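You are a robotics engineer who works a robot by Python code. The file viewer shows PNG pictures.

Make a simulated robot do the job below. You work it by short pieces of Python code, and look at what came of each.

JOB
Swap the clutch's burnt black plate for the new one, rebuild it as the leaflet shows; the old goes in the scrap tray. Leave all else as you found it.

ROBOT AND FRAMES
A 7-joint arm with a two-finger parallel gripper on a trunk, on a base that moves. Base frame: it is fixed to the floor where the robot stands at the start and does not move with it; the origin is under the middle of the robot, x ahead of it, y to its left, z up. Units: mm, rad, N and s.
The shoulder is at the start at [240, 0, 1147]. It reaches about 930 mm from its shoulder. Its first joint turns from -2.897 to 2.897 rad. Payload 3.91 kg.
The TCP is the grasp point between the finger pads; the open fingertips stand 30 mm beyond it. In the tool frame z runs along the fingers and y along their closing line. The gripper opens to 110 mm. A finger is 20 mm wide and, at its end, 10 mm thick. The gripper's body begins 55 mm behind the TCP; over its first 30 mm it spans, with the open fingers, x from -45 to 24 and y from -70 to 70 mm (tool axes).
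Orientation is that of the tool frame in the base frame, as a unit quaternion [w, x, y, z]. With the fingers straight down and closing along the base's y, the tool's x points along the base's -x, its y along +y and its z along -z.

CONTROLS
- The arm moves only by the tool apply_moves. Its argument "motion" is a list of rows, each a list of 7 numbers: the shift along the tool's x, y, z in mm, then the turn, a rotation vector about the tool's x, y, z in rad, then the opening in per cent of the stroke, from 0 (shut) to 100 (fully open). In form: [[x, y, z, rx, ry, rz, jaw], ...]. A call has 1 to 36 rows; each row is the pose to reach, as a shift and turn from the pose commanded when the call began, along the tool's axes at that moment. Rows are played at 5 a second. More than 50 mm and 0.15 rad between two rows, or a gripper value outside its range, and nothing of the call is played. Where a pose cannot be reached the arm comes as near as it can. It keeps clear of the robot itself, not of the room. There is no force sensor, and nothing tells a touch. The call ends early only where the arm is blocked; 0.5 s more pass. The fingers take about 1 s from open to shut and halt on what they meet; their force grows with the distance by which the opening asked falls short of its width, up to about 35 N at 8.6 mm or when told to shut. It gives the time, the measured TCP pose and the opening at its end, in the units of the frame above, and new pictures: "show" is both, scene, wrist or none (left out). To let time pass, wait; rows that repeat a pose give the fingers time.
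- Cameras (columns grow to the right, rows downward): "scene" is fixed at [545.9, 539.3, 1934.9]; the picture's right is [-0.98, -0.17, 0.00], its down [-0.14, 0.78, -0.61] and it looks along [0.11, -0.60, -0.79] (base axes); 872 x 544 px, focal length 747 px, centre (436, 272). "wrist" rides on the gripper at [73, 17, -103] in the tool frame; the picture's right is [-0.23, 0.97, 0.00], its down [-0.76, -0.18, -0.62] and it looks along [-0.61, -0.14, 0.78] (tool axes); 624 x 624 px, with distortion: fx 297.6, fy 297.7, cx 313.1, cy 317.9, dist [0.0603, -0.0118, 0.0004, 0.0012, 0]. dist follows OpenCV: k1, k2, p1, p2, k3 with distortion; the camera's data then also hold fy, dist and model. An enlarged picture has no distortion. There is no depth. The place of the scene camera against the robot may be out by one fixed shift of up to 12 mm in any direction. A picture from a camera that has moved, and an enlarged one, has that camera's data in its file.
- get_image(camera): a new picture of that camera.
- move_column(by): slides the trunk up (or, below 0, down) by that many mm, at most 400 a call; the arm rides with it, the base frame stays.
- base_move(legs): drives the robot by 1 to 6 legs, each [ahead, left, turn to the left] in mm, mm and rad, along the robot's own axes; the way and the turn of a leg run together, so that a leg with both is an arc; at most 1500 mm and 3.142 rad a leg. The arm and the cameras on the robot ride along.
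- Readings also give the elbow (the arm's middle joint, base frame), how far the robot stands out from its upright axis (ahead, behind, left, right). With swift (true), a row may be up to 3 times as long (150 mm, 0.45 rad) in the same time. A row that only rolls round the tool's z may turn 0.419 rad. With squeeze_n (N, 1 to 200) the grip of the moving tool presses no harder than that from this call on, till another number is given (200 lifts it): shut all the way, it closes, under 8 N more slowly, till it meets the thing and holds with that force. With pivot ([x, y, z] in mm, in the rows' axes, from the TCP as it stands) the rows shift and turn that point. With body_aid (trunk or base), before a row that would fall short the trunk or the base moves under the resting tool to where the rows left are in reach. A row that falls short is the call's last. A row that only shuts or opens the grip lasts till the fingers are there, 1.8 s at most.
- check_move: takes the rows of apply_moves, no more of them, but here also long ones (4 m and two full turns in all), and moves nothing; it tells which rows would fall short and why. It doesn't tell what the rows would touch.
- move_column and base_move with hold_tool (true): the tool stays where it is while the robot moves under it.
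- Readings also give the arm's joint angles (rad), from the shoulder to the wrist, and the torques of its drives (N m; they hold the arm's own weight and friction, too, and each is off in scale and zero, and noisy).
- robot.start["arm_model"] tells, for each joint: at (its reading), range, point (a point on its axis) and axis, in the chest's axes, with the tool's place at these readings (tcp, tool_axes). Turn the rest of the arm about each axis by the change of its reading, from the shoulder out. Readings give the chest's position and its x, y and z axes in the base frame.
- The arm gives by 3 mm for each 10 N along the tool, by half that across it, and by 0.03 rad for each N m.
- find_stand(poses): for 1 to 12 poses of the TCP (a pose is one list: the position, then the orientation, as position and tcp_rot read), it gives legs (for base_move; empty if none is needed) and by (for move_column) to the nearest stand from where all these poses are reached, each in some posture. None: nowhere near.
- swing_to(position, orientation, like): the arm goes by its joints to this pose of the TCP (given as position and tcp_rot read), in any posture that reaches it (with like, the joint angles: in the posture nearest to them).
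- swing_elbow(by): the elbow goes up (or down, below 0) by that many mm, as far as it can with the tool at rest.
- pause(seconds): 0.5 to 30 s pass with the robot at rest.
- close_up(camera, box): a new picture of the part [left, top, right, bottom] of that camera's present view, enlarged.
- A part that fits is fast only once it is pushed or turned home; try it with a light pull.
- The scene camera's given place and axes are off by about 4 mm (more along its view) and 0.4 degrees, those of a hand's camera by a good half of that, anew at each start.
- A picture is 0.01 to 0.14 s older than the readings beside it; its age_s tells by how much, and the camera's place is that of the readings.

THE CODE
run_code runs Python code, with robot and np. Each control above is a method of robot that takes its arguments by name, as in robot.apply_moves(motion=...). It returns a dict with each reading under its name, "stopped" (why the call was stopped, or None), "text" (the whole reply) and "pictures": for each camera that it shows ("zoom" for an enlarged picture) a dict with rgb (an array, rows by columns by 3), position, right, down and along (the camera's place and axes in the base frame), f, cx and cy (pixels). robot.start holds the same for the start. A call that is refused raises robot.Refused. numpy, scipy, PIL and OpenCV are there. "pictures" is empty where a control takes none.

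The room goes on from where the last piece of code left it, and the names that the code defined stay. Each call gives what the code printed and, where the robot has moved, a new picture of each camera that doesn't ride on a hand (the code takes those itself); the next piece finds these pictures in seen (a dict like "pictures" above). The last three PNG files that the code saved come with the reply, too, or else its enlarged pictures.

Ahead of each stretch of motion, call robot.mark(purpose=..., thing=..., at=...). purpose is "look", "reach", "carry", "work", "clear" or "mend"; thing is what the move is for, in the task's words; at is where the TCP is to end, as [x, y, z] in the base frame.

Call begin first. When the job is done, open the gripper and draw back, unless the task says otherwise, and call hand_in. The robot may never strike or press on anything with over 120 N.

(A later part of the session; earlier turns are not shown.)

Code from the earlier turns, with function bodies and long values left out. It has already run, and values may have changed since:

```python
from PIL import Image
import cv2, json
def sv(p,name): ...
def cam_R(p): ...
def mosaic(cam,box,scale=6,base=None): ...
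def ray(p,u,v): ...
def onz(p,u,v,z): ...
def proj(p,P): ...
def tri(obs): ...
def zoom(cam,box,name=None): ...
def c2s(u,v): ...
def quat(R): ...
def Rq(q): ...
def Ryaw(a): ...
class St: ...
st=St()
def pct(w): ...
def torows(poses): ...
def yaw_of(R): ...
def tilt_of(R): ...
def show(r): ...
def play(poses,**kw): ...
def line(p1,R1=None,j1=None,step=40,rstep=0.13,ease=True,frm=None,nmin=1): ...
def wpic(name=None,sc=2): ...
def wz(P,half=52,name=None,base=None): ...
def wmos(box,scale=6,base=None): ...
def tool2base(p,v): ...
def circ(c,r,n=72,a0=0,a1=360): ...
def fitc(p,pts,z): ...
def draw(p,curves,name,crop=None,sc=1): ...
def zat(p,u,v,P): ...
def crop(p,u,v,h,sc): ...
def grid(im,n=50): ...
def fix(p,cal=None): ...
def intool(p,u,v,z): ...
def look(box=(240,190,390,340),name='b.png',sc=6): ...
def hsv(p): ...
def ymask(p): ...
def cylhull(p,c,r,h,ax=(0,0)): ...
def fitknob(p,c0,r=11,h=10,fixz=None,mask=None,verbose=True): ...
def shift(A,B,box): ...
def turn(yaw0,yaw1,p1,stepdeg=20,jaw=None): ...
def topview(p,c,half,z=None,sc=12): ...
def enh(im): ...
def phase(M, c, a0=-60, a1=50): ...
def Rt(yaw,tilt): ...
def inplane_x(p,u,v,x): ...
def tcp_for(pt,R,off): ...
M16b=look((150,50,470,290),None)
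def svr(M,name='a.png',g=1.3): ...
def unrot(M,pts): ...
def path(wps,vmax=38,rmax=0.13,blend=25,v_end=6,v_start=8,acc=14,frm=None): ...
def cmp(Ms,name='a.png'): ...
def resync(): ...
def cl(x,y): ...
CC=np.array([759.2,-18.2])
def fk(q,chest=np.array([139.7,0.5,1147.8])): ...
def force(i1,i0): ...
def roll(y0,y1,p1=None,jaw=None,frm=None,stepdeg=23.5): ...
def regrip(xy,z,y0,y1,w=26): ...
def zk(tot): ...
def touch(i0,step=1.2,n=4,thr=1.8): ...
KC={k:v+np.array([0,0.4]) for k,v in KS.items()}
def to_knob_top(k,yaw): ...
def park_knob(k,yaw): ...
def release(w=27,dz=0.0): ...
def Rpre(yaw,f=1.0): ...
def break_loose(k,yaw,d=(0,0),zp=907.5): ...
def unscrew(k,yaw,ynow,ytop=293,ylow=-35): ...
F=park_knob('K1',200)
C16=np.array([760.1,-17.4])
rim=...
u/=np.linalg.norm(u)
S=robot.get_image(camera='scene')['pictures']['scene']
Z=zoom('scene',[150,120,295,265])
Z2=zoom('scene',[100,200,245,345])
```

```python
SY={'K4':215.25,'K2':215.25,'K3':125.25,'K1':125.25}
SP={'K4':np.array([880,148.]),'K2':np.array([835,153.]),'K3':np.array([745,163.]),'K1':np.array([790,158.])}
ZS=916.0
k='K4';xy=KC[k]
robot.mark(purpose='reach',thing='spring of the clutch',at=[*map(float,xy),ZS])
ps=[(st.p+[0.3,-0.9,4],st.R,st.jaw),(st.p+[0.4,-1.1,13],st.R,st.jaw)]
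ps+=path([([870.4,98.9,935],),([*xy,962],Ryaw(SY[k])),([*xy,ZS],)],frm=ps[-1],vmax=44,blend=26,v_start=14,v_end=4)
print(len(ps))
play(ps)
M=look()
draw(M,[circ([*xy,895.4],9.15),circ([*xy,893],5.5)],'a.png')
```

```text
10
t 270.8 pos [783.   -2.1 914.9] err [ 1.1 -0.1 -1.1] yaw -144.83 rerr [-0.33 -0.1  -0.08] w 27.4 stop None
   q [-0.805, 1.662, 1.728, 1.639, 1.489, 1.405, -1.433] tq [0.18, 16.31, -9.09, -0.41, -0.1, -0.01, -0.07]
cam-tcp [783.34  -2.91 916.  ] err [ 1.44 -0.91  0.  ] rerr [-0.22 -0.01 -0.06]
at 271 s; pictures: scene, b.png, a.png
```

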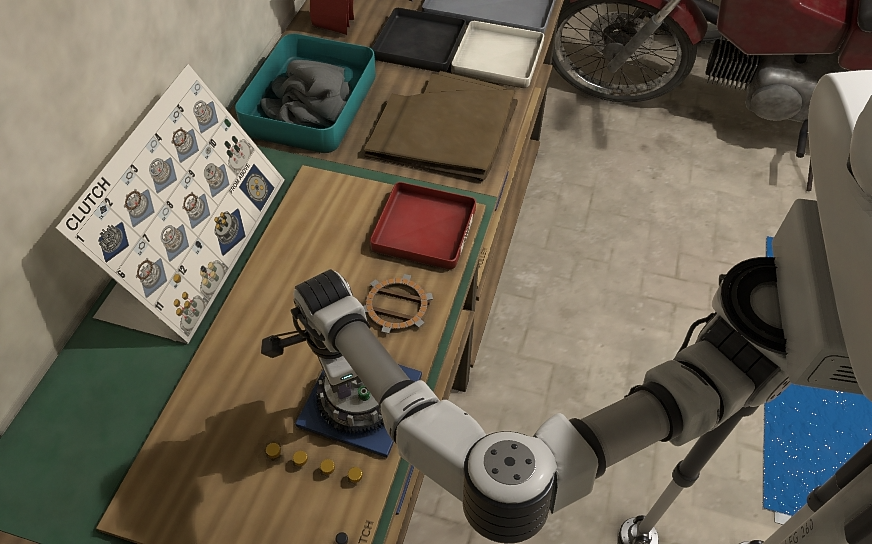

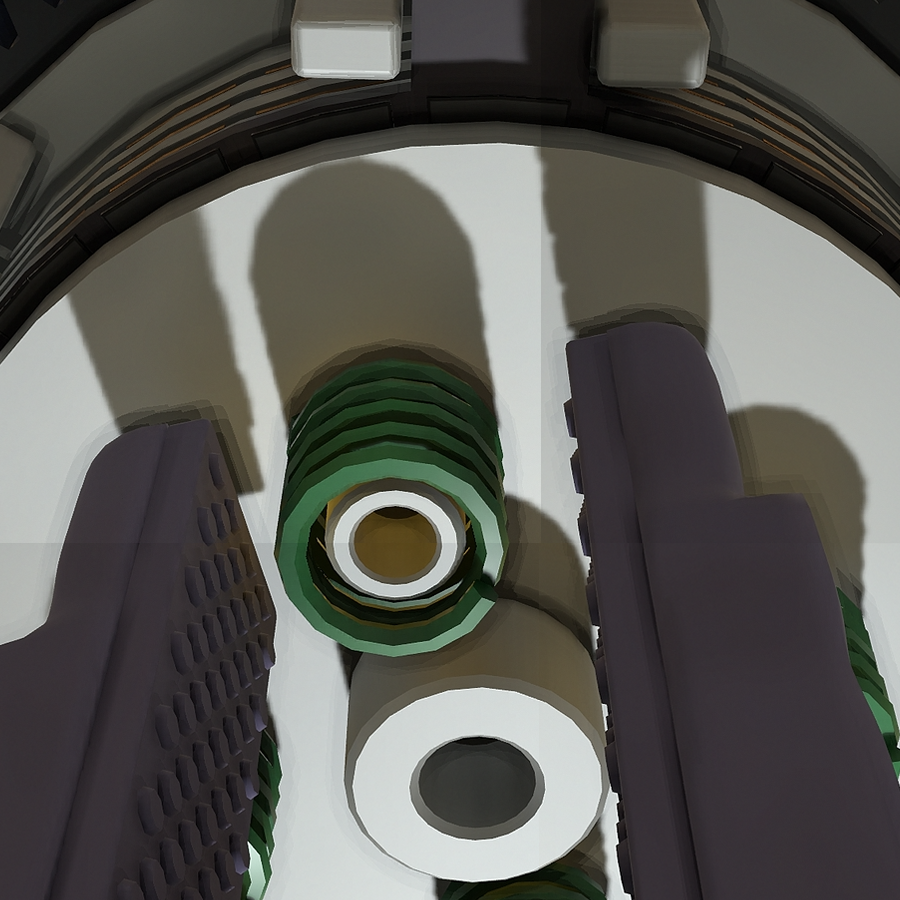

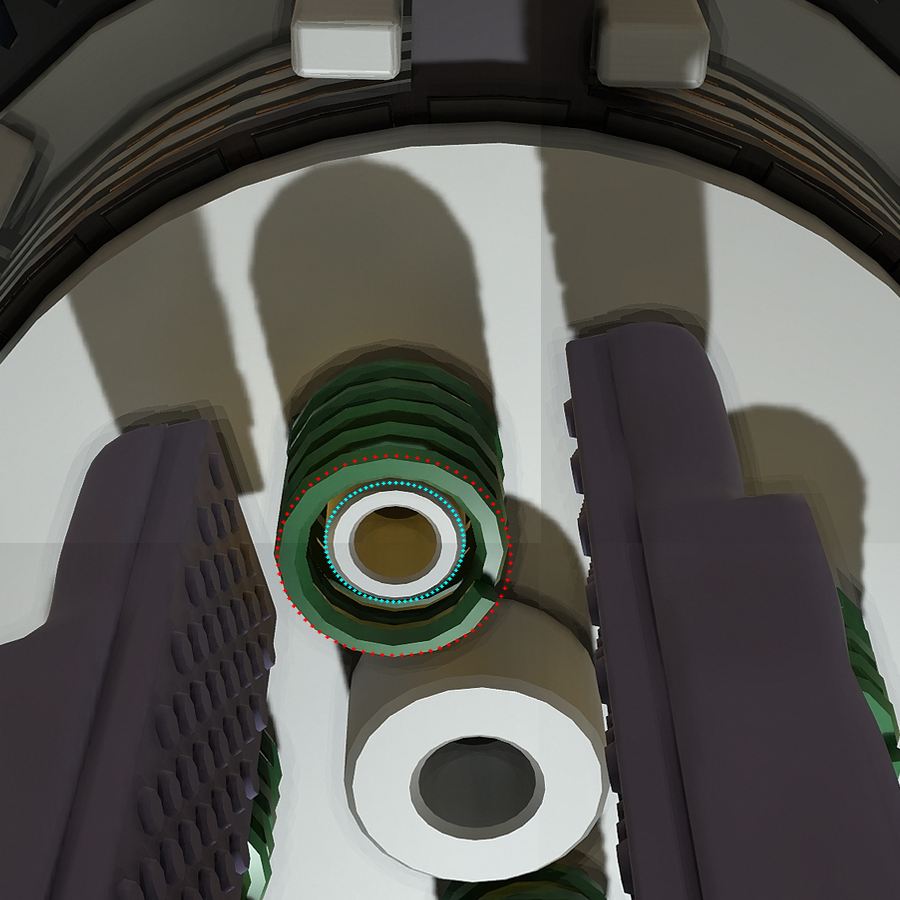

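```python
M_sp={'K4':M}
def take_spring(k,d=(0,0)):
    xy=KC[k]+np.array(d);t=SP[k]
    p=np.array([*xy,ZS])
    play([(p,st.R,st.jaw),(p,st.R,0)] if np.any(d) else [(p,st.R,0)],squeeze_n=12)
    robot.mark(purpose='carry',thing='spring of the clutch',at=[*map(float,t),854])
    ps=line([*xy,938],step=8,ease=False)
    ps+=path([([*xy,962],),([*t,945],),([*t,859],)],frm=ps[-1],vmax=44,blend=22,v_start=11,v_end=5)
    play(ps)
take_spring('K4',(-0.7,1.0))
M=look()
```

```text
t 272.1 pos [782.3  -1.5 915.2] err [ 1.1 -0.5 -0.8] yaw -144.83 rerr [-0.22 -0.07 -0.08] w 17.9 stop None
   q [-0.806, 1.66, 1.728, 1.641, 1.491, 1.403, -1.433] tq [0.84, 15.46, -9.4, -0.61, 0.07, 0.0, -0.01]
t 274.9 pos [880.5 148.  856.2] err [ 0.5  0.  -2.8] yaw -144.83 rerr [-0.22 -0.07 -0.08] w 17.6 stop None
   q [-0.731, 1.532, 1.772, 1.019, 1.494, 1.377, -0.895] tq [0.63, 19.78, -7.6, -0.41, 0.11, -0.05, -0.07]
cam-tcp [879.88 147.09 858.04] err [-0.12 -0.91 -0.96] rerr [-0.3  -0.09 -0.09]
at 275 s; pictures: scene, b.png
```

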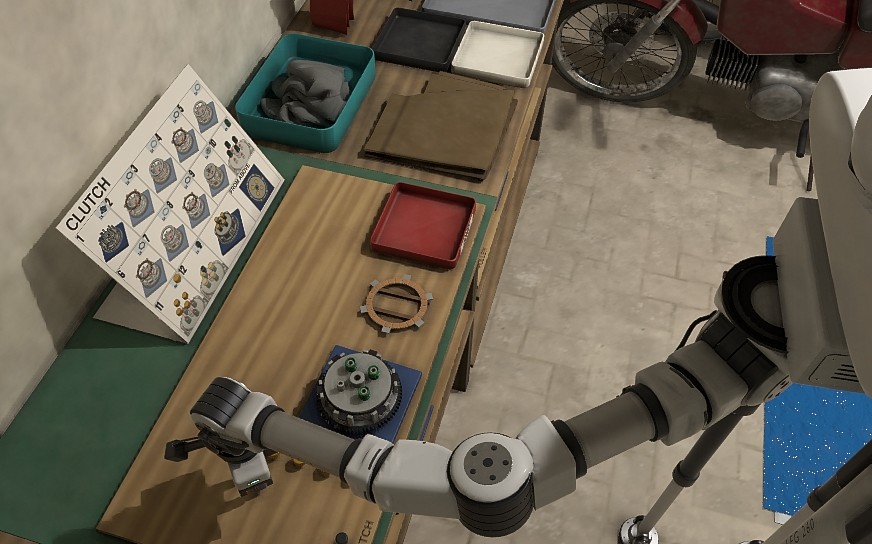

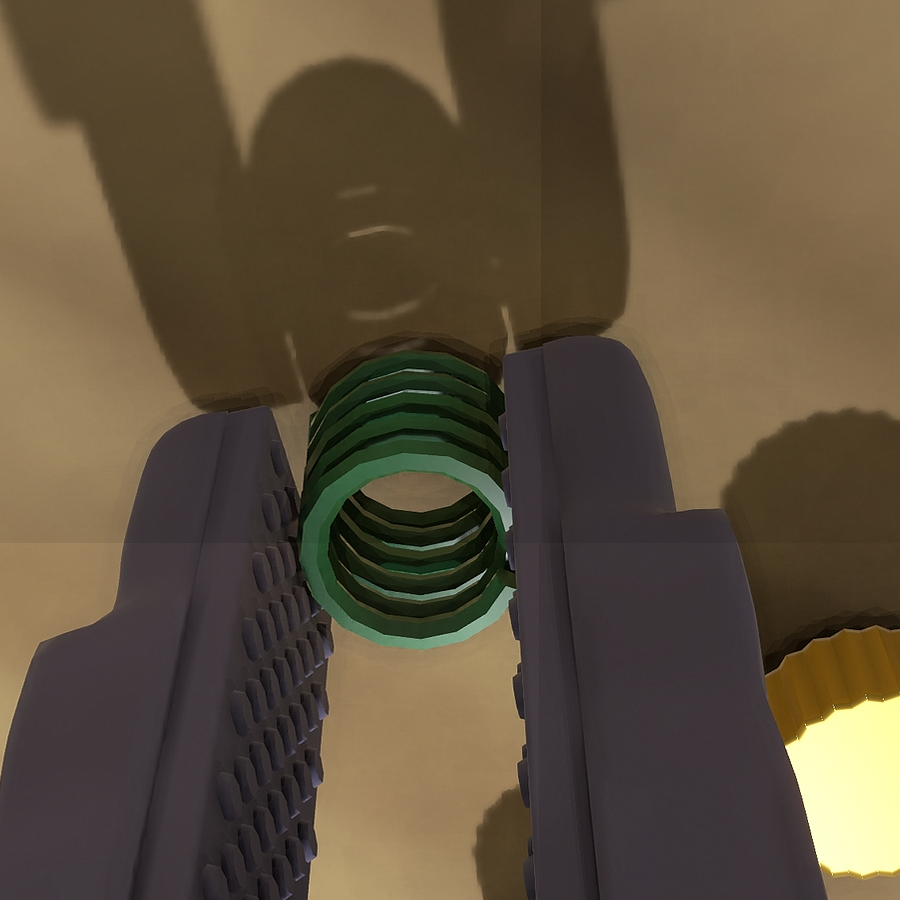

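```python
i0=len(st.log)-1
play(line([*SP['K4'],853.8],step=3,ease=False))
F=force(-1,i0)[0];print(F)
M=look()
```

```text
t 275.7 pos [879.7 146.9 852. ] err [-0.3 -1.1 -1.8] yaw -144.83 rerr [-0.22 -0.07 -0.08] w 17.6 stop None
   q [-0.731, 1.525, 1.775, 1.018, 1.497, 1.37, -0.895] tq [0.53, 19.72, -7.56, -0.04, 0.0, 0.0, -0.09]
[-0.4 -0.4  0.1]
cam-tcp [880.07 146.46 852.29] err [ 0.07 -1.54 -1.51] rerr [-0.29 -0.21 -0.13]
at 276 s; pictures: scene, b.png
```

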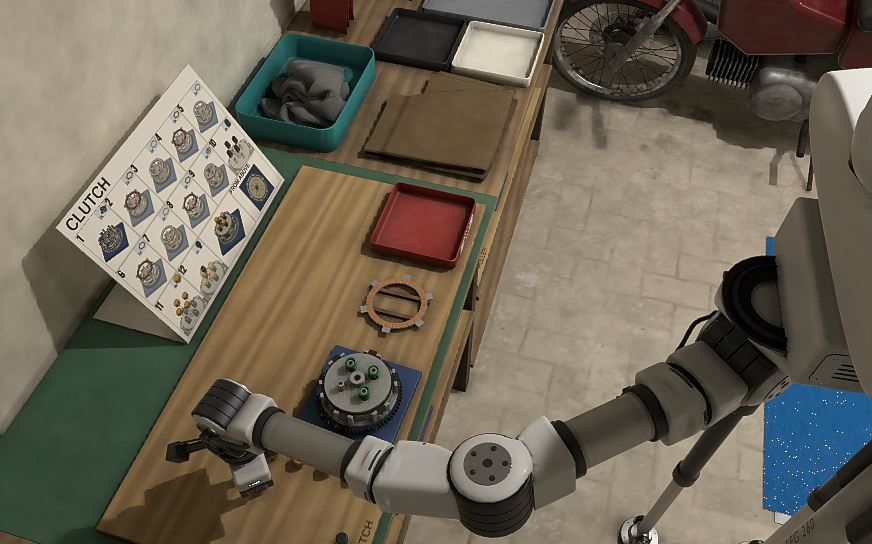

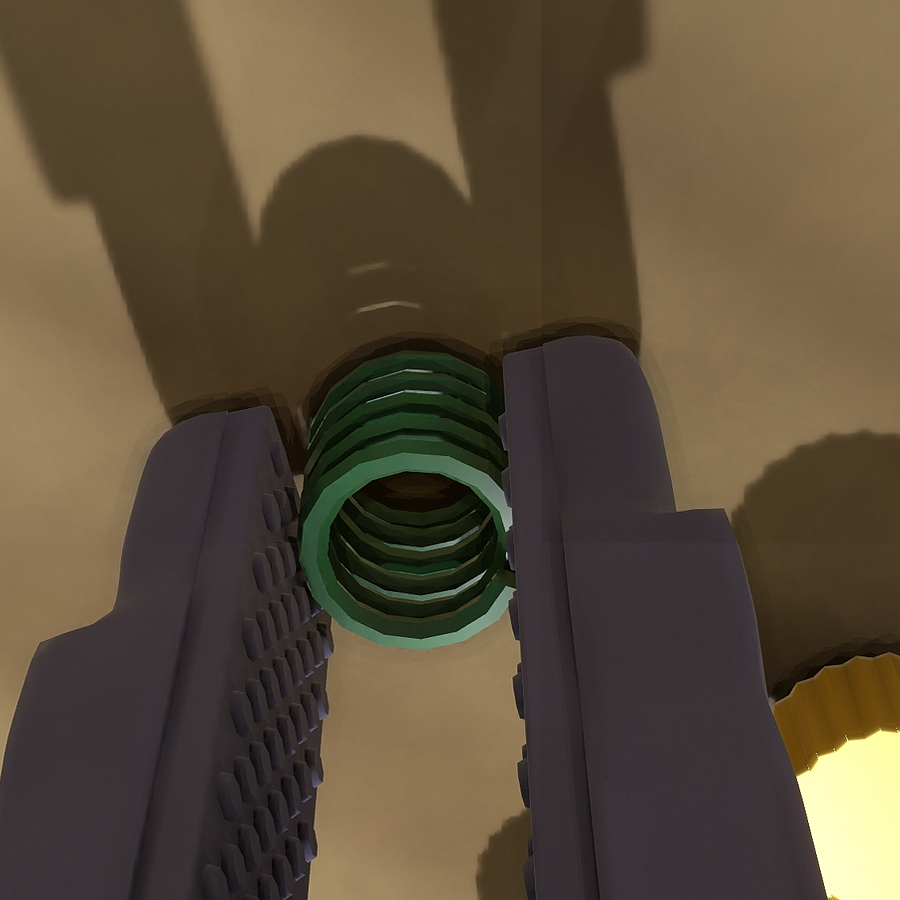

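```python
def goto_spring(k):
    xy=KC[k];p0=st.p.copy()
    robot.mark(purpose='reach',thing='spring of the clutch',at=[*map(float,xy),ZS])
    ps=[(p0+[0,0,6],st.R,st.jaw),(p0+[0,0,18],st.R,st.jaw)]
    ps+=path([([p0[0],p0[1],935],),([*xy,962],Ryaw(SY[k])),([*xy,ZS],)],frm=ps[-1],vmax=44,rmax=0.145,blend=26,v_start=16,v_end=4)
    play(ps)
def set_rel(w=27,dz=0.0):
    robot.mark(purpose='clear',thing='spring of the clutch',at=[float(x) for x in st.p+[0,0,30]])
    p=st.p+[0,0,dz]
    play(([(p,st.R,st.jaw)] if dz else [])+[(p,st.R,pct(w))])
set_rel(27,-0.6)
M=look(name='a.png');SPK={'K4':M}
print('spring top centre in tool', intool(M,410,550,20.6))
```

```text
t 276.4 pos [879.6 146.6 851.9] err [-0.4 -1.4 -1.3] yaw -144.83 rerr [-0.22 -0.07 -0.08] w 27.6 stop None
   q [-0.731, 1.527, 1.775, 1.019, 1.497, 1.37, -0.897] tq [0.61, 19.72, -7.72, -0.34, 0.04, -0.01, -0.04]
cam-tcp [879.94 146.21 852.29] err [-0.06 -1.79 -0.91] rerr [-0.28 -0.2  -0.15]
spring top centre in tool [-0.07782113 -0.18638822 20.6       ]
at 276 s; pictures: scene, a.png
```

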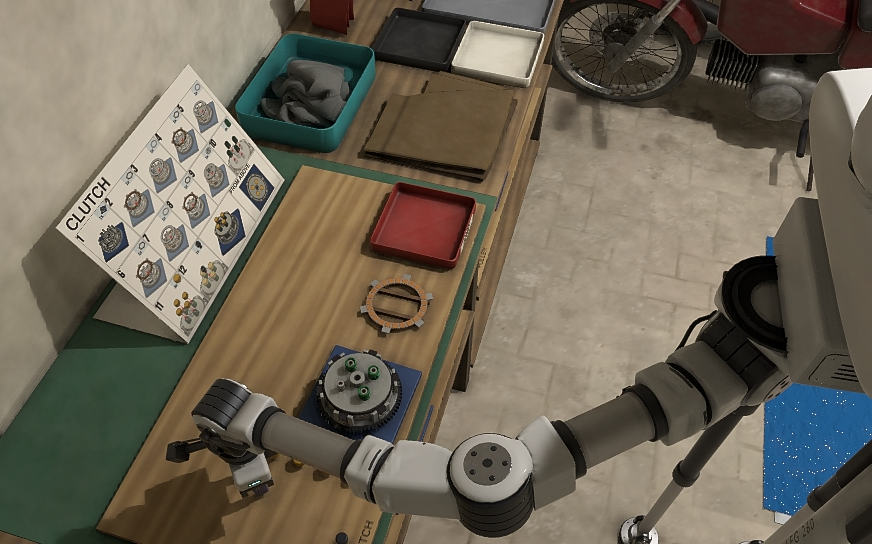

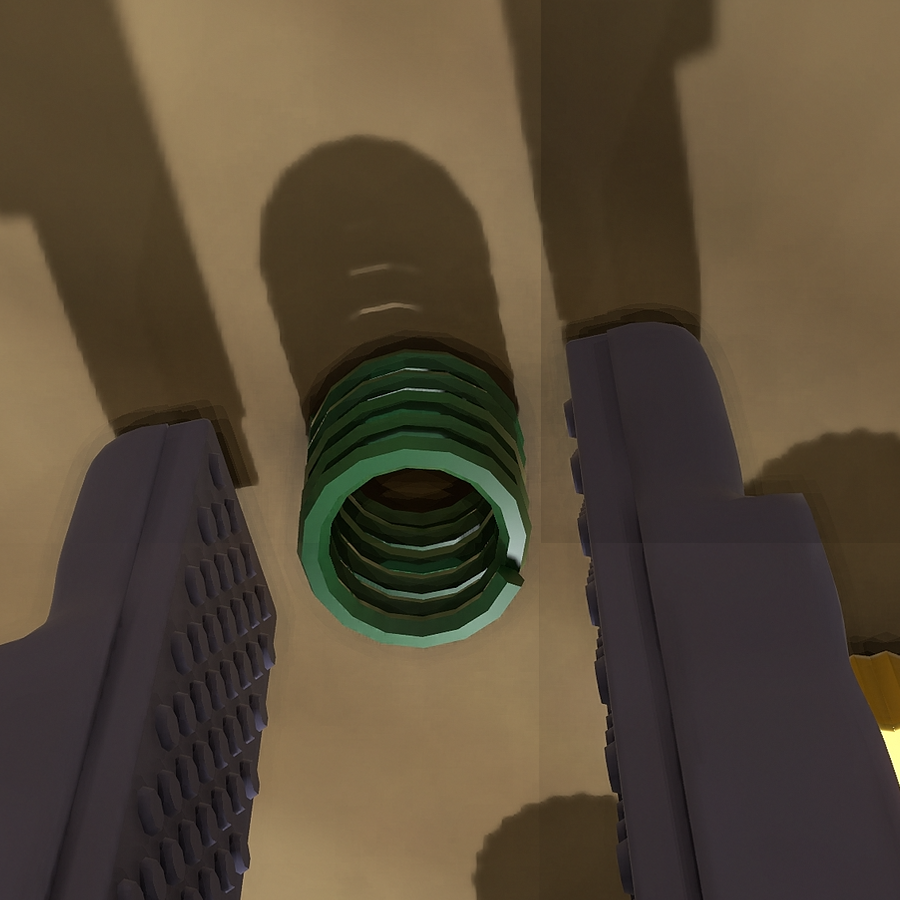

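```python
def find_spring(M,z=20.6):
    # centre of the green top ring, by template from the first spring
    im=M['rgb'].astype(int);g=(im[...,1]>im[...,0]+25)&(im[...,1]>im[...,2]+8)
    g[:330]=0;g[680:]=0;g[:,:240]=0;g[:,590:]=0
    ys,xs=np.nonzero(g)
    n,lab,stt,_=cv2.connectedComponentsWithStats(cv2.morphologyEx(g.astype(np.uint8),cv2.MORPH_CLOSE,np.ones((9,9),np.uint8)))
    i=1+np.argmax(stt[1:,4]);x,y,w,h,_=stt[i]
    u=x+w/2;v=y+h-100
    t=intool(M,u,v,z);print('spring px',u,v,'w',w,'tool',t.round(2))
    return t
find_spring(SPK['K4']);find_spring(M_sp['K4'])
goto_spring('K2')
M=look();M_sp['K2']=M;t=find_spring(M)
```

```text
spring px 410.5 547 w 217 tool [ 0.18 -0.08 20.6 ]
spring px 389.5 557 w 221 tool [-0.33 -1.9  20.6 ]
t 279.2 pos [735.9 -35.2 915.5] err [-0.43 -1.24 -0.5 ] yaw -144.83 rerr [-0.22 -0.07 -0.08] w 27.6 stop None
   q [-0.827, 1.691, 1.733, 1.822, 1.494, 1.379, -1.588] tq [0.21, 13.84, -9.07, -0.35, 0.11, -0.06, -0.08]
cam-tcp [735.17 -33.94 914.63] err [-1.16  0.02 -1.37] rerr [-0.21 -0.22 -0.18]
spring px 404.0 542 w 222 tool [ 0.73 -0.47 20.6 ]
at 279 s; pictures: scene, b.png
```

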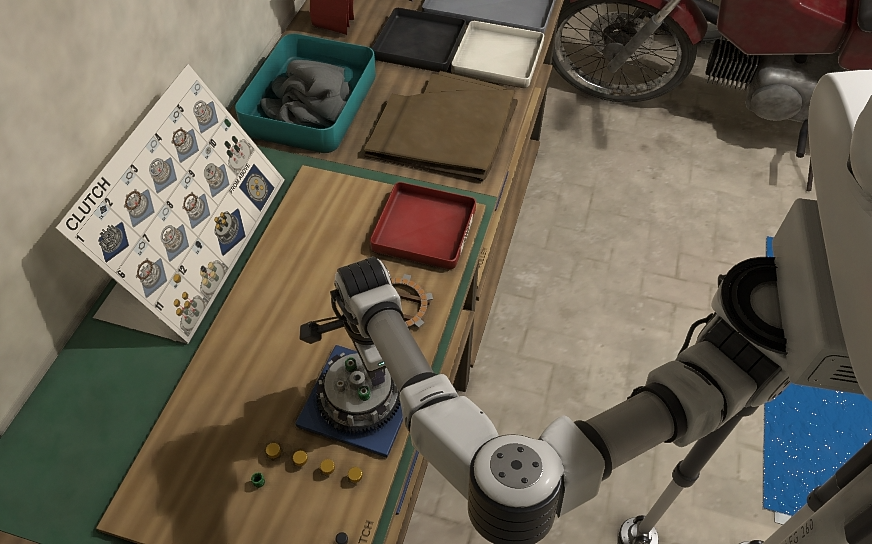

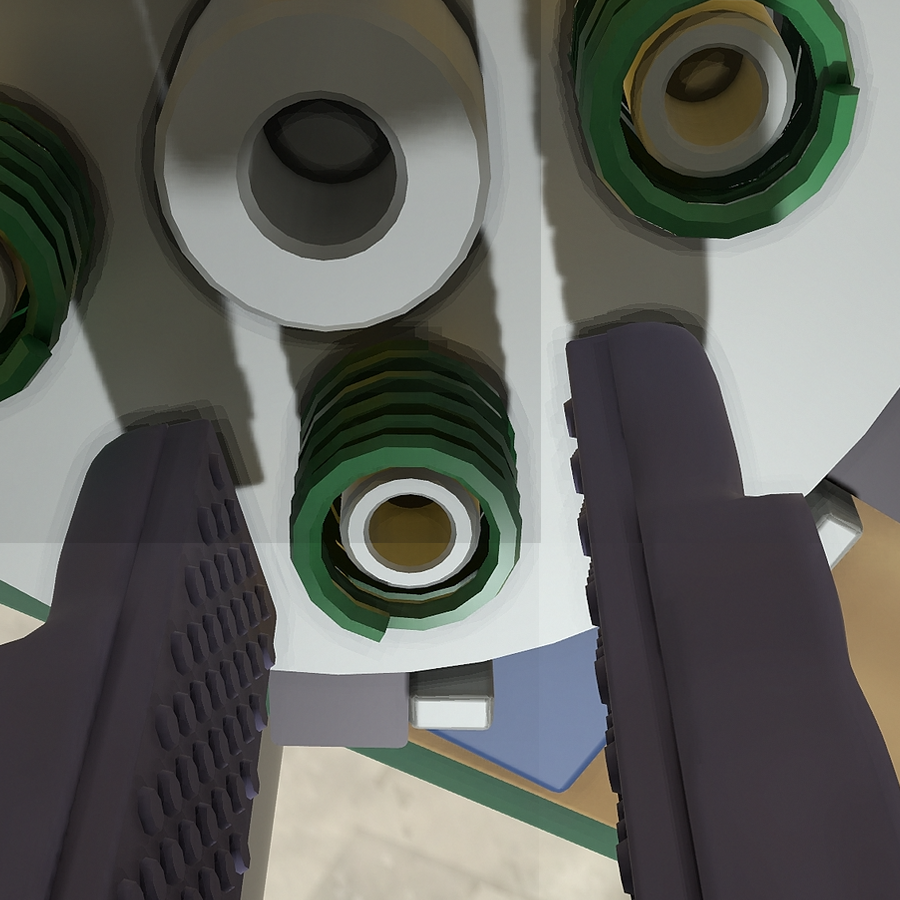

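```python
SG={'K4':np.array([*(KC['K4']+[-0.7,1.0]),ZS])}
def take_spring(k,d=(0,0),zd=853.6):
    xy=KC[k]+np.array(d);t=SP[k]
    p=np.array([*xy,ZS]);SG[k]=p
    r=play([(p,st.R,st.jaw),(p,st.R,0)] if np.any(d) else [(p,st.R,0)],squeeze_n=12)
    assert 16<r['gripper_width']<19.5
    robot.mark(purpose='carry',thing='spring of the clutch',at=[*map(float,t),zd])
    ps=line([*xy,938],step=8,ease=False)
    ps+=path([([*xy,962],),([*t,945],),([*t,zd+3],)],frm=ps[-1],vmax=44,blend=22,v_start=11,v_end=5)
    ps+=[(np.array([*t,zd]),st.R,0)]
    r=play(ps)
    assert 16<r['gripper_width']<19.5
take_spring('K2')
A=look(name=None);find_spring(A)
set_rel(27)
M=look(name='a.png');SPK['K2']=M;t=find_spring(M)
assert abs(t[0])<3 and abs(t[1])<2.5
goto_spring('K1')
M=look();M_sp['K1']=M;t=find_spring(M)
```

```text
t 280.7 pos [735.9 -35.1 915.4] err [-0.43 -1.14 -0.6 ] yaw -144.83 rerr [-0.22 -0.07 -0.08] w 17.0 stop None
   q [-0.827, 1.691, 1.733, 1.822, 1.494, 1.379, -1.588] tq [0.47, 14.12, -9.47, -0.52, 0.03, 0.0, -0.02]
t 283.9 pos [834.1 151.9 852.7] err [-0.9 -1.1 -0.9] yaw -144.83 rerr [-0.22 -0.07 -0.08] w 16.9 stop None
   q [-0.881, 1.557, 1.792, 1.283, 1.518, 1.349, -1.007] tq [0.89, 16.96, -7.63, -0.64, 0.0, -0.06, -0.02]
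cam-tcp [834.06 151.83 853.14] err [-0.94 -1.17 -0.46] rerr [-0.26 -0.15 -0.16]
spring px 401.5 543 w 205 tool [ 0.69 -0.68 20.6 ]
t 284.7 pos [834.2 151.7 851.7] err [-0.8 -1.3 -1.9] yaw -144.83 rerr [-0.22 -0.07 -0.08] w 27.0 stop None
   q [-0.881, 1.555, 1.794, 1.283, 1.52, 1.347, -1.007] tq [0.31, 18.1, -8.7, -0.37, 0.04, 0.0, -0.07]
cam-tcp [833.35 151.4  852.26] err [-1.65 -1.6  -1.34] rerr [-0.25 -0.22 -0.19]
spring px 406.0 553 w 220 tool [-0.27 -0.56 20.6 ]
t 288.8 pos [775.1 -40.8 914.6] err [-0.46  0.27 -1.4 ] yaw 125.08 rerr [-0.11 -0.2  -0.17] w 27.0 stop None
   q [-0.75, 1.63, 1.693, 1.667, 1.525, 1.443, 0.047] tq [0.96, 15.23, -9.71, -0.4, 0.01, -0.06, -0.1]
cam-tcp [774.31 -40.72 914.76] err [-1.25  0.35 -1.24] rerr [ 0.05 -0.2  -0.1 ]
spring px 401.0 395 w 186 tool [12.97  2.33 20.6 ]
at 289 s; pictures: scene, a.png, b.png
```

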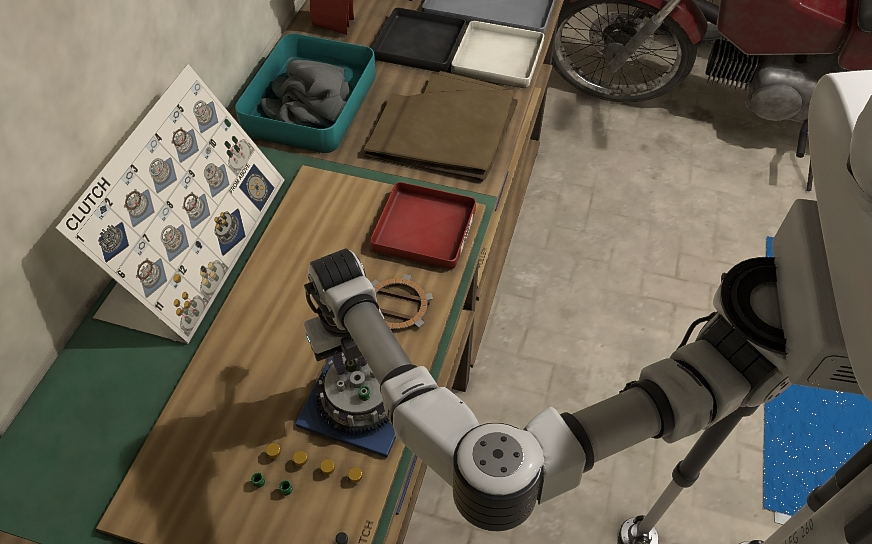

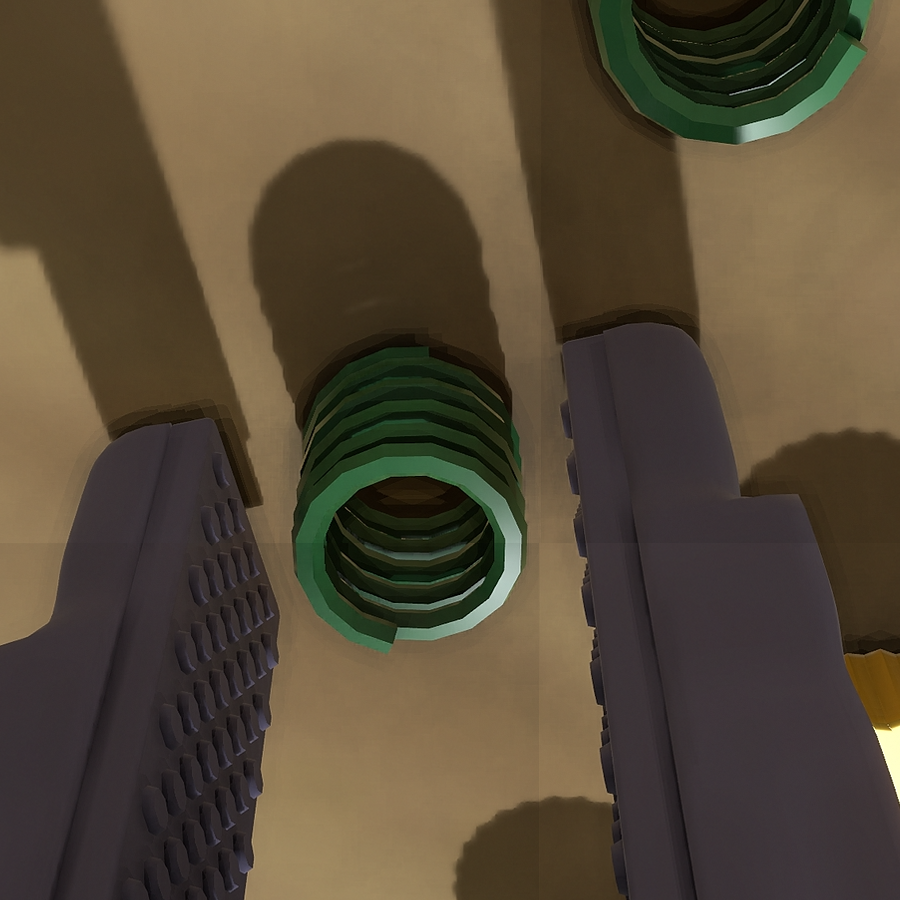

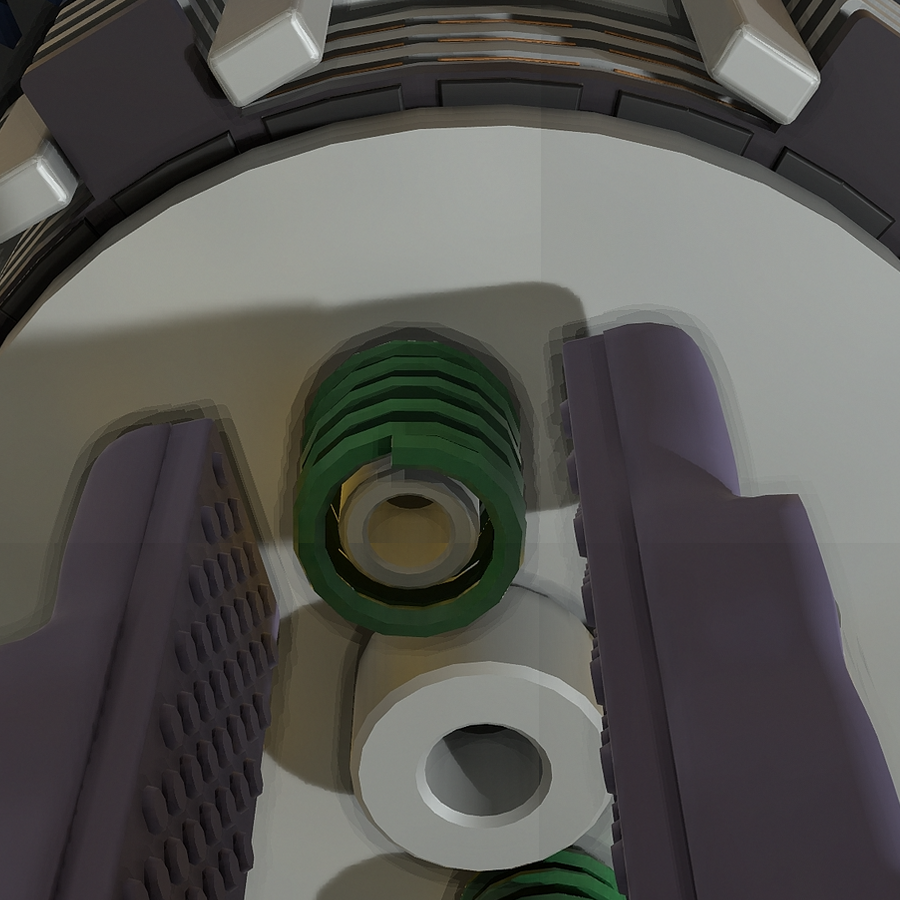

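```python
def find_spring(M,z=20.6):
    im=cv2.GaussianBlur(M['rgb'],(5,5),0).astype(float);g=(im[...,1]>im[...,0]*1.3+3)&(im[...,1]>im[...,2]*1.08)
    g[:330]=0;g[680:]=0;g[:,:240]=0;g[:,590:]=0
    n,lab,stt,_=cv2.connectedComponentsWithStats(cv2.morphologyEx(g.astype(np.uint8),cv2.MORPH_CLOSE,np.ones((9,9),np.uint8)))
    i=1+np.argmax(stt[1:,4]);x,y,w,h,_=stt[i]
    u=x+w/2;v=y+h-100
    t=intool(M,u,v,z);print('spring px',u,v,'w',w,'tool',t.round(2))
    return t
find_spring(M_sp['K1'])
take_spring('K1')
set_rel(27)
M=look(name='a.png');SPK['K1']=M;t=find_spring(M)
assert abs(t[0])<3 and abs(t[1])<2.5
goto_spring('K3')
M=look();M_sp['K3']=M;t=find_spring(M)
```

```text
spring px 409.5 536 w 225 tool [ 1.16  0.08 20.6 ]
t 290.2 pos [775.3 -40.9 914.6] err [-0.26  0.17 -1.4 ] yaw 125.23 rerr [ 0.05 -0.15 -0.02] w 18.0 stop None
   q [-0.75, 1.63, 1.691, 1.667, 1.525, 1.443, 0.047] tq [0.51, 15.52, -9.57, -0.09, 0.04, -0.01, -0.03]
t 293.1 pos [791.3 157.3 852.6] err [ 1.3 -0.7 -1. ] yaw 125.08 rerr [ 0.05 -0.15 -0.17] w 18.0 stop None
   q [-1.012, 1.529, 1.756, 1.478, 1.599, 1.381, 0.487] tq [0.14, 15.65, -8.47, 0.73, 0.04, 0.07, -0.09]
t 293.8 pos [790.5 157.8 851.2] err [ 0.5 -0.2 -2.4] yaw 125.08 rerr [ 0.05 -0.15 -0.17] w 26.8 stop None
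   q [-1.014, 1.527, 1.756, 1.478, 1.599, 1.379, 0.485] tq [0.79, 16.57, -9.23, 0.16, 0.01, 0.0, -0.04]
cam-tcp [790.5  158.49 850.96] err [ 0.5   0.49 -2.64] rerr [-0.03 -0.22  0.01]
spring px 409.5 547 w 227 tool [ 0.2  -0.16 20.6 ]
t 296.3 pos [742.4   4.2 914.5] err [-0.64 -0.87 -1.5 ] yaw 125.23 rerr [-0.05 -0.1  -0.02] w 26.8 stop None
   q [-0.902, 1.639, 1.696, 1.805, 1.536, 1.431, 0.061] tq [0.5, 13.95, -9.61, -0.19, 0.07, -0.09, -0.06]
cam-tcp [740.62   4.47 913.91] err [-2.42 -0.6  -2.09] rerr [ 0.01 -0.21 -0.01]
spring px 400.5 547 w 229 tool [ 0.36 -0.84 20.6 ]
at 296 s; pictures: scene, a.png, b.png
```

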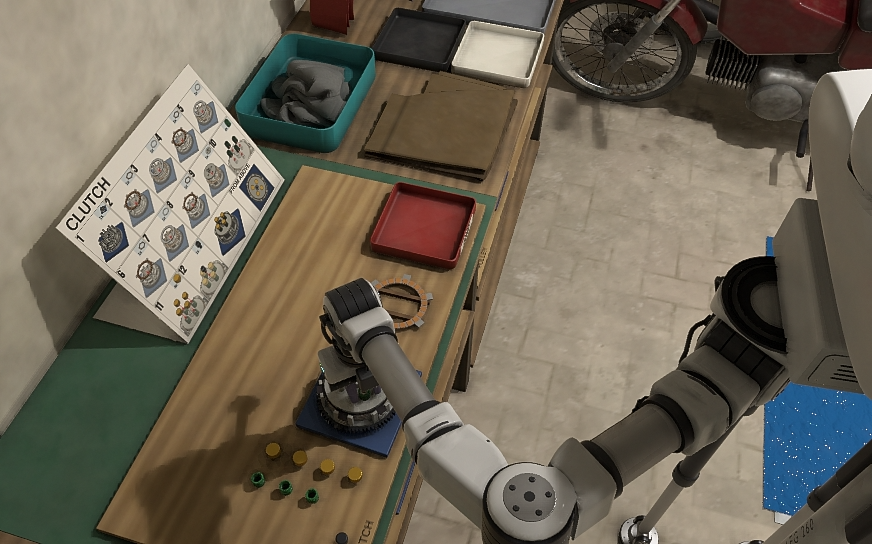

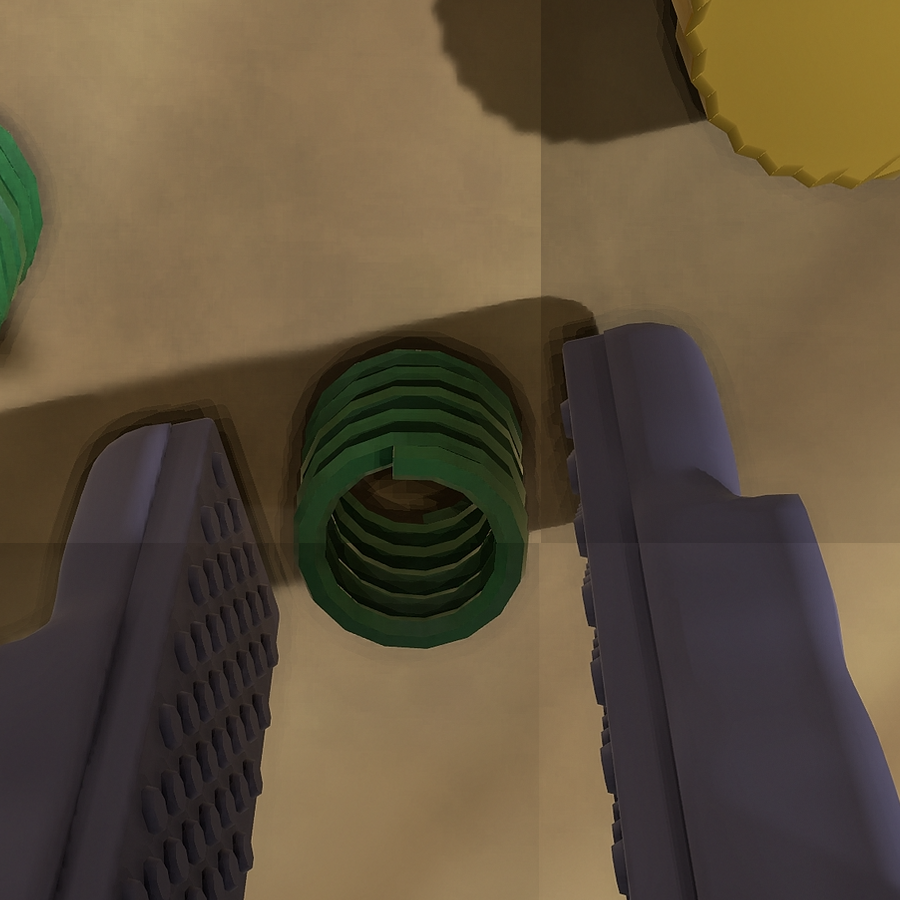

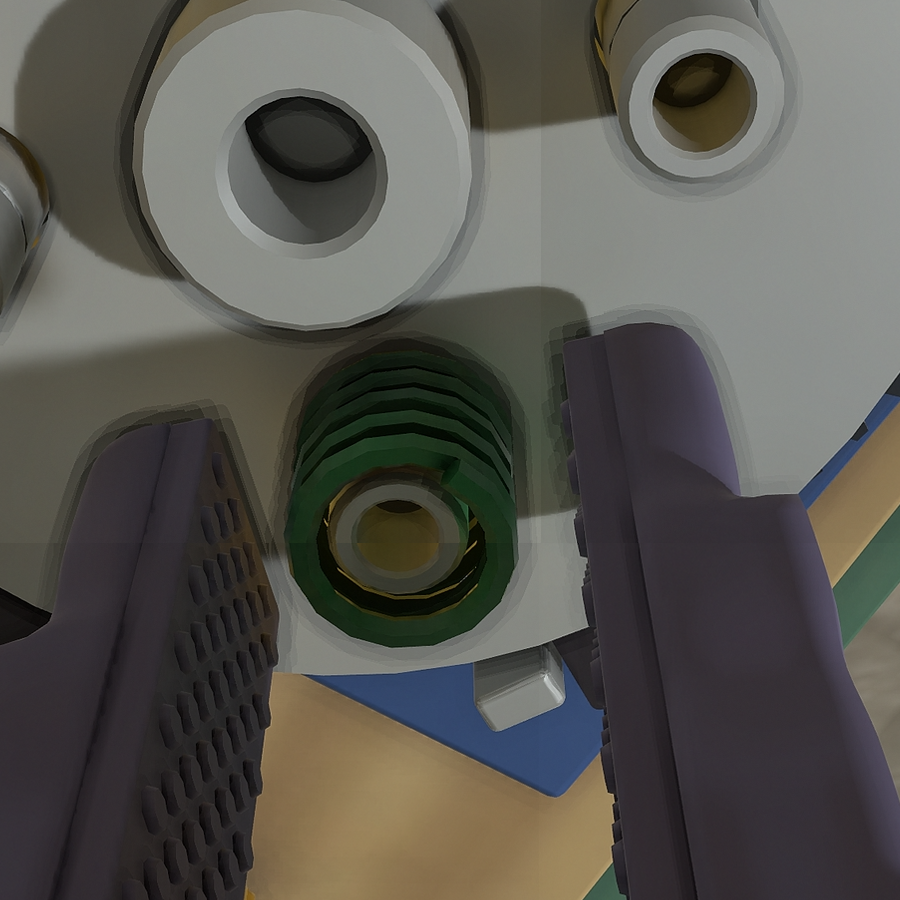

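```python
take_spring('K3')
set_rel(27)
M=look(name='a.png');SPK['K3']=M;t=find_spring(M)
assert abs(t[0])<3 and abs(t[1])<2.5
YP=170.25;ZP=908.5
p0=st.p.copy()
robot.mark(purpose='reach',thing='pressure plate of the clutch',at=[*map(float,CC),ZP])
ps=[(p0+[0,0,6],st.R,st.jaw),(p0+[0,0,18],st.R,st.jaw)]
ps+=path([([p0[0],p0[1],935],),([*CC,962],Ryaw(YP),pct(34)),([*CC,ZP],)],frm=ps[-1],vmax=44,rmax=0.145,blend=24,v_start=16,v_end=4)
play(ps)
M=look(box=(215,165,415,365),sc=5);M_boss=M
draw(M,[circ([*CC,888.6],12.3),circ([*CC,888.6],6)]+[circ([*KC[k],893],5.5) for k in KC],'c.png')
print([onz(S,u,v,814).round() for u,v in [(300,167),(97,527),(487,205)]])
```

```text
t 297.6 pos [742.8   4.5 914.4] err [-0.24 -0.57 -1.6 ] yaw 125.23 rerr [-0.   -0.26 -0.02] w 17.5 stop None
   q [-0.902, 1.639, 1.696, 1.803, 1.536, 1.431, 0.063] tq [0.83, 14.44, -9.61, -0.21, -0.04, -0.04, -0.01]
t 300.6 pos [742.9 162.8 861.3] err [-2.1 -0.2  7.7] yaw 124.97 rerr [-0.41 -0.3  -0.28] w 0.1 stop None
   q [-1.143, 1.553, 1.765, 1.667, 1.6, 1.372, 0.431] tq [0.49, 9.06, -2.88, -1.33, 0.98, -0.88, -0.06]
Traceback (most recent call last):
  File "code103", line 1, in <module>
    take_spring('K3')
    ~~~~~~~~~~~^^^^^^
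  File "code101", line 12, in take_spring
    assert 16<r['gripper_width']<19.5
           ^^^^^^^^^^^^^^^^^^^^^^^^^^
AssertionError
at 301 s; pictures: scene
```

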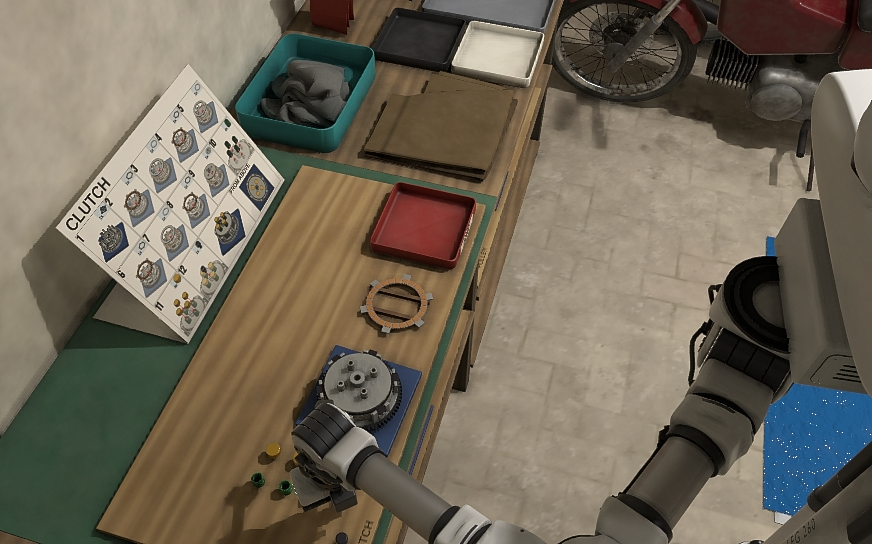

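```python
print(force(-1,-5))
M=look(box=(215,165,415,365),sc=5);M_mis=M
W=wpic('a.png')
Z=zoom('scene',[240,420,385,544],'c.png')
```

```text
(array([  5.8,   1.3, -19.4]), array([ 0.07, -0.81, -0.49, -0.47, -0.03,  0.04,  0.03]))
cam-tcp [743.43 163.59 862.  ] err [-1.57  0.59  8.4 ] rerr [-0.54 -0.31 -0.04]
at 301 s; pictures: b.png, a.png, c.png
```

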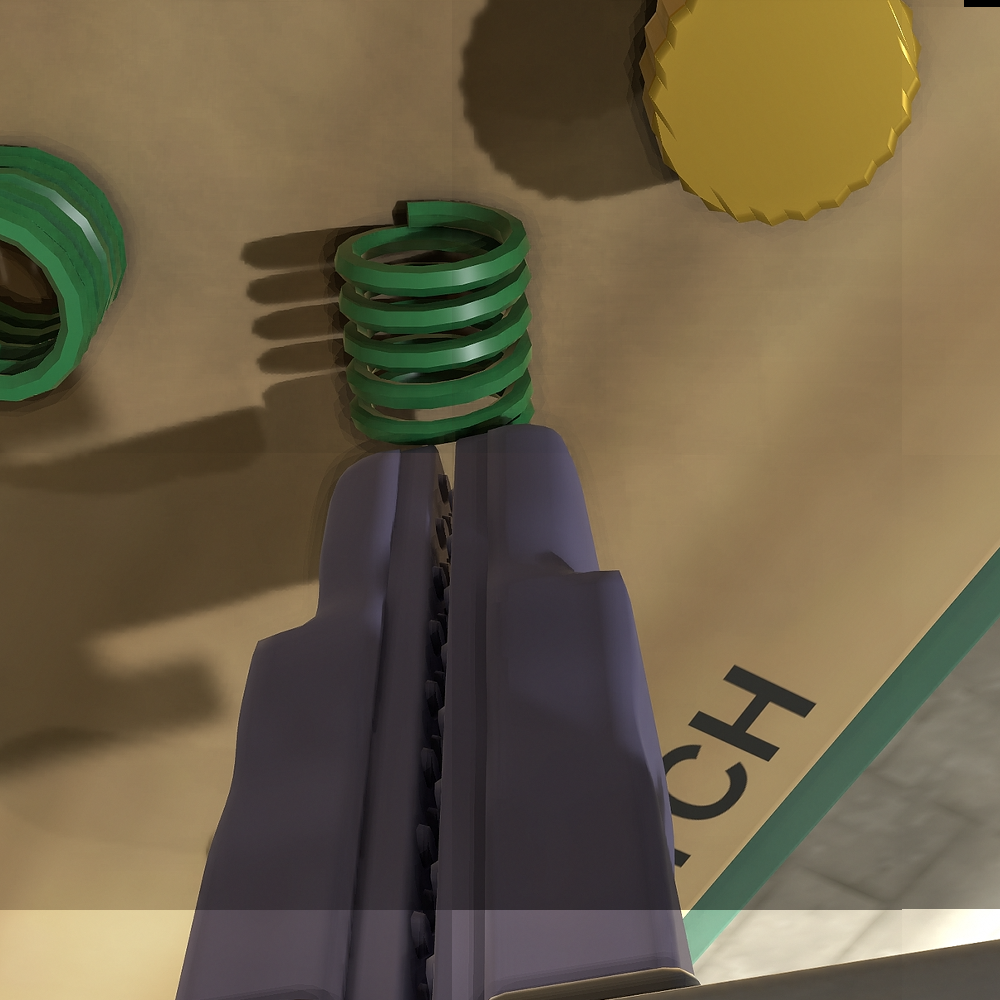

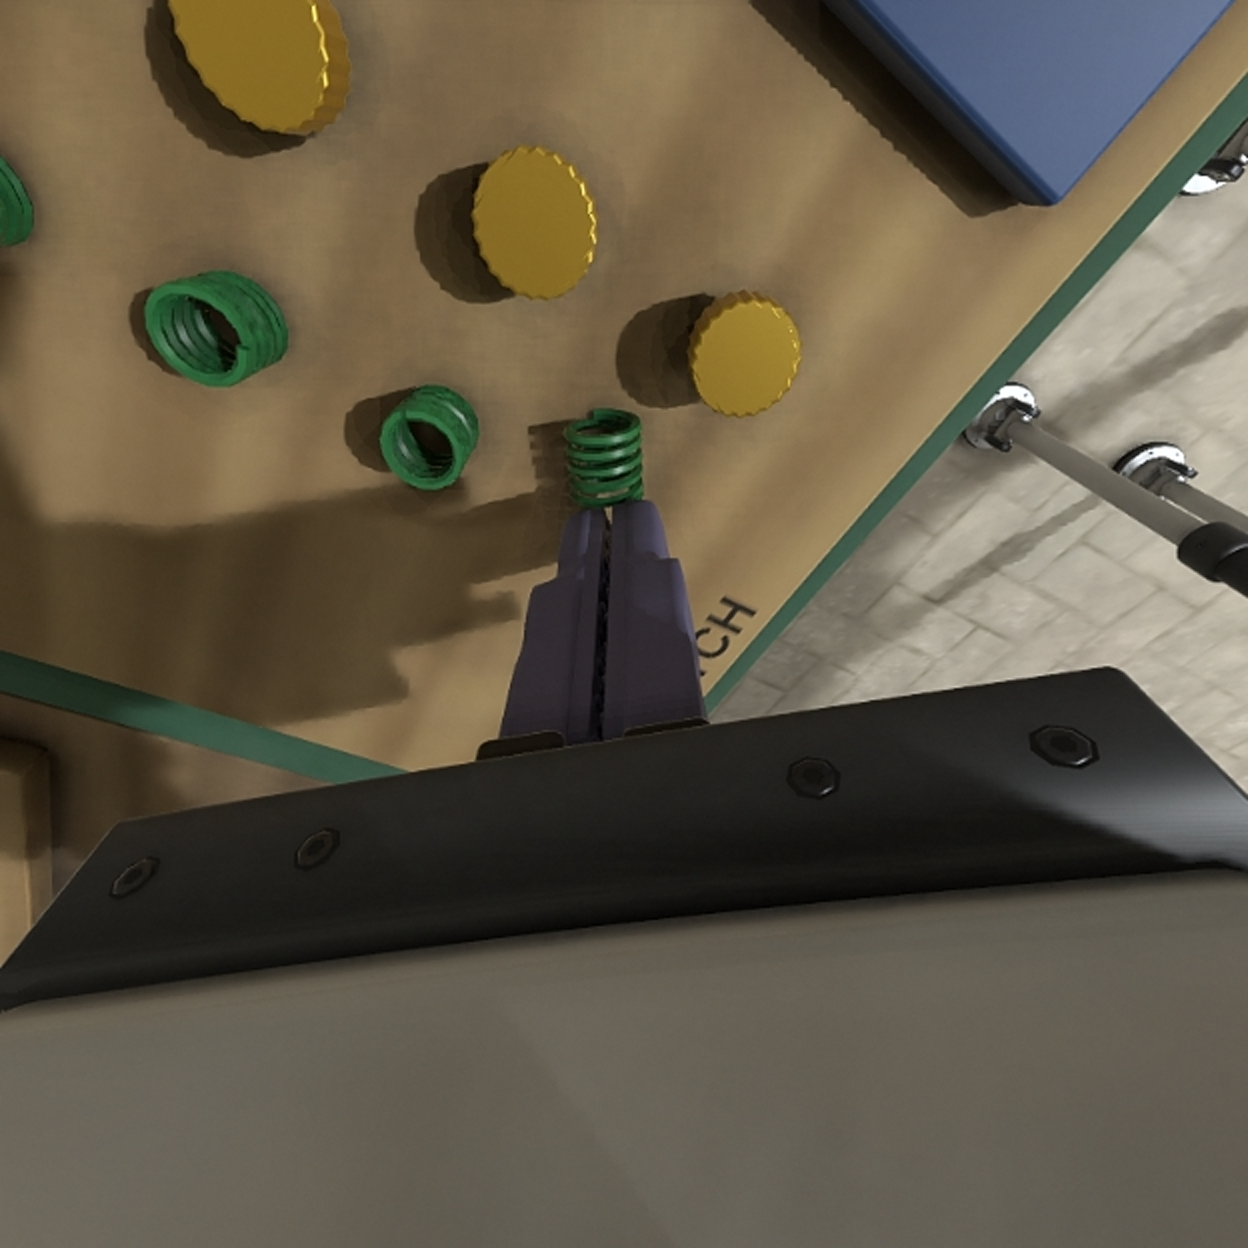

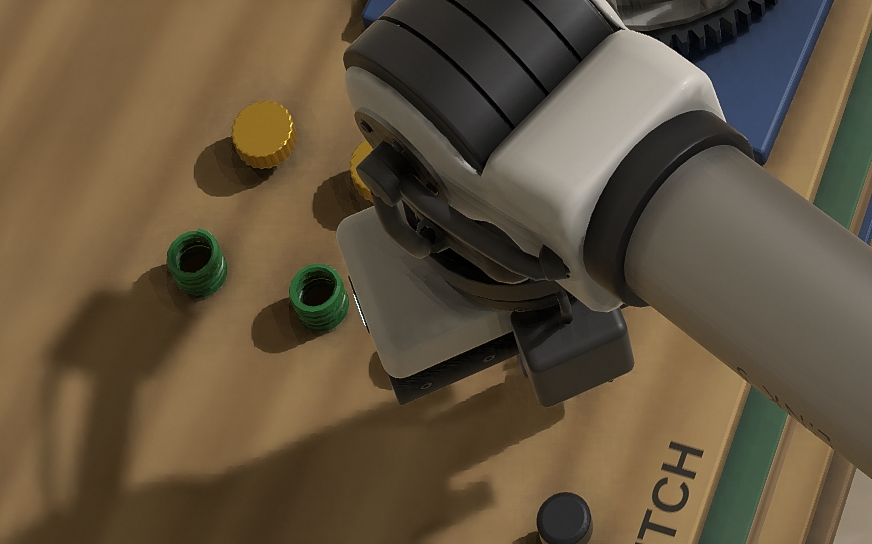

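```python
robot.mark(purpose='mend',thing='spring of the clutch',at=[743,163.4,875])
ps=[(np.array([744.2,163.2,857.]),st.R,0),(np.array([743.6,163.4,860.]),st.R,0),(np.array([743.3,163.4,862.5]),st.R,0),(np.array([743.3,163.4,865.]),st.R,0),(np.array([743.3,163.4,869.]),st.R,0),(np.array([743.3,163.4,875.]),st.R,0)]
play(ps)
M=look(box=(215,165,415,365),sc=5);M_ly=M
W=wpic('a.png')
```

```text
t 302.2 pos [742.7 162.4 872.3] err [-0.6 -1.  -2.7] yaw 125.08 rerr [-0.11 -0.2  -0.17] w 0.0 stop None
   q [-1.145, 1.576, 1.751, 1.681, 1.585, 1.389, 0.424] tq [0.31, 15.52, -9.54, 0.58, -0.04, 0.06, -0.04]
cam-tcp [743.01 162.73 873.07] err [-0.29 -0.67 -1.93] rerr [-0.18 -0.03 -0.02]
at 302 s; pictures: scene, b.png, a.png
```

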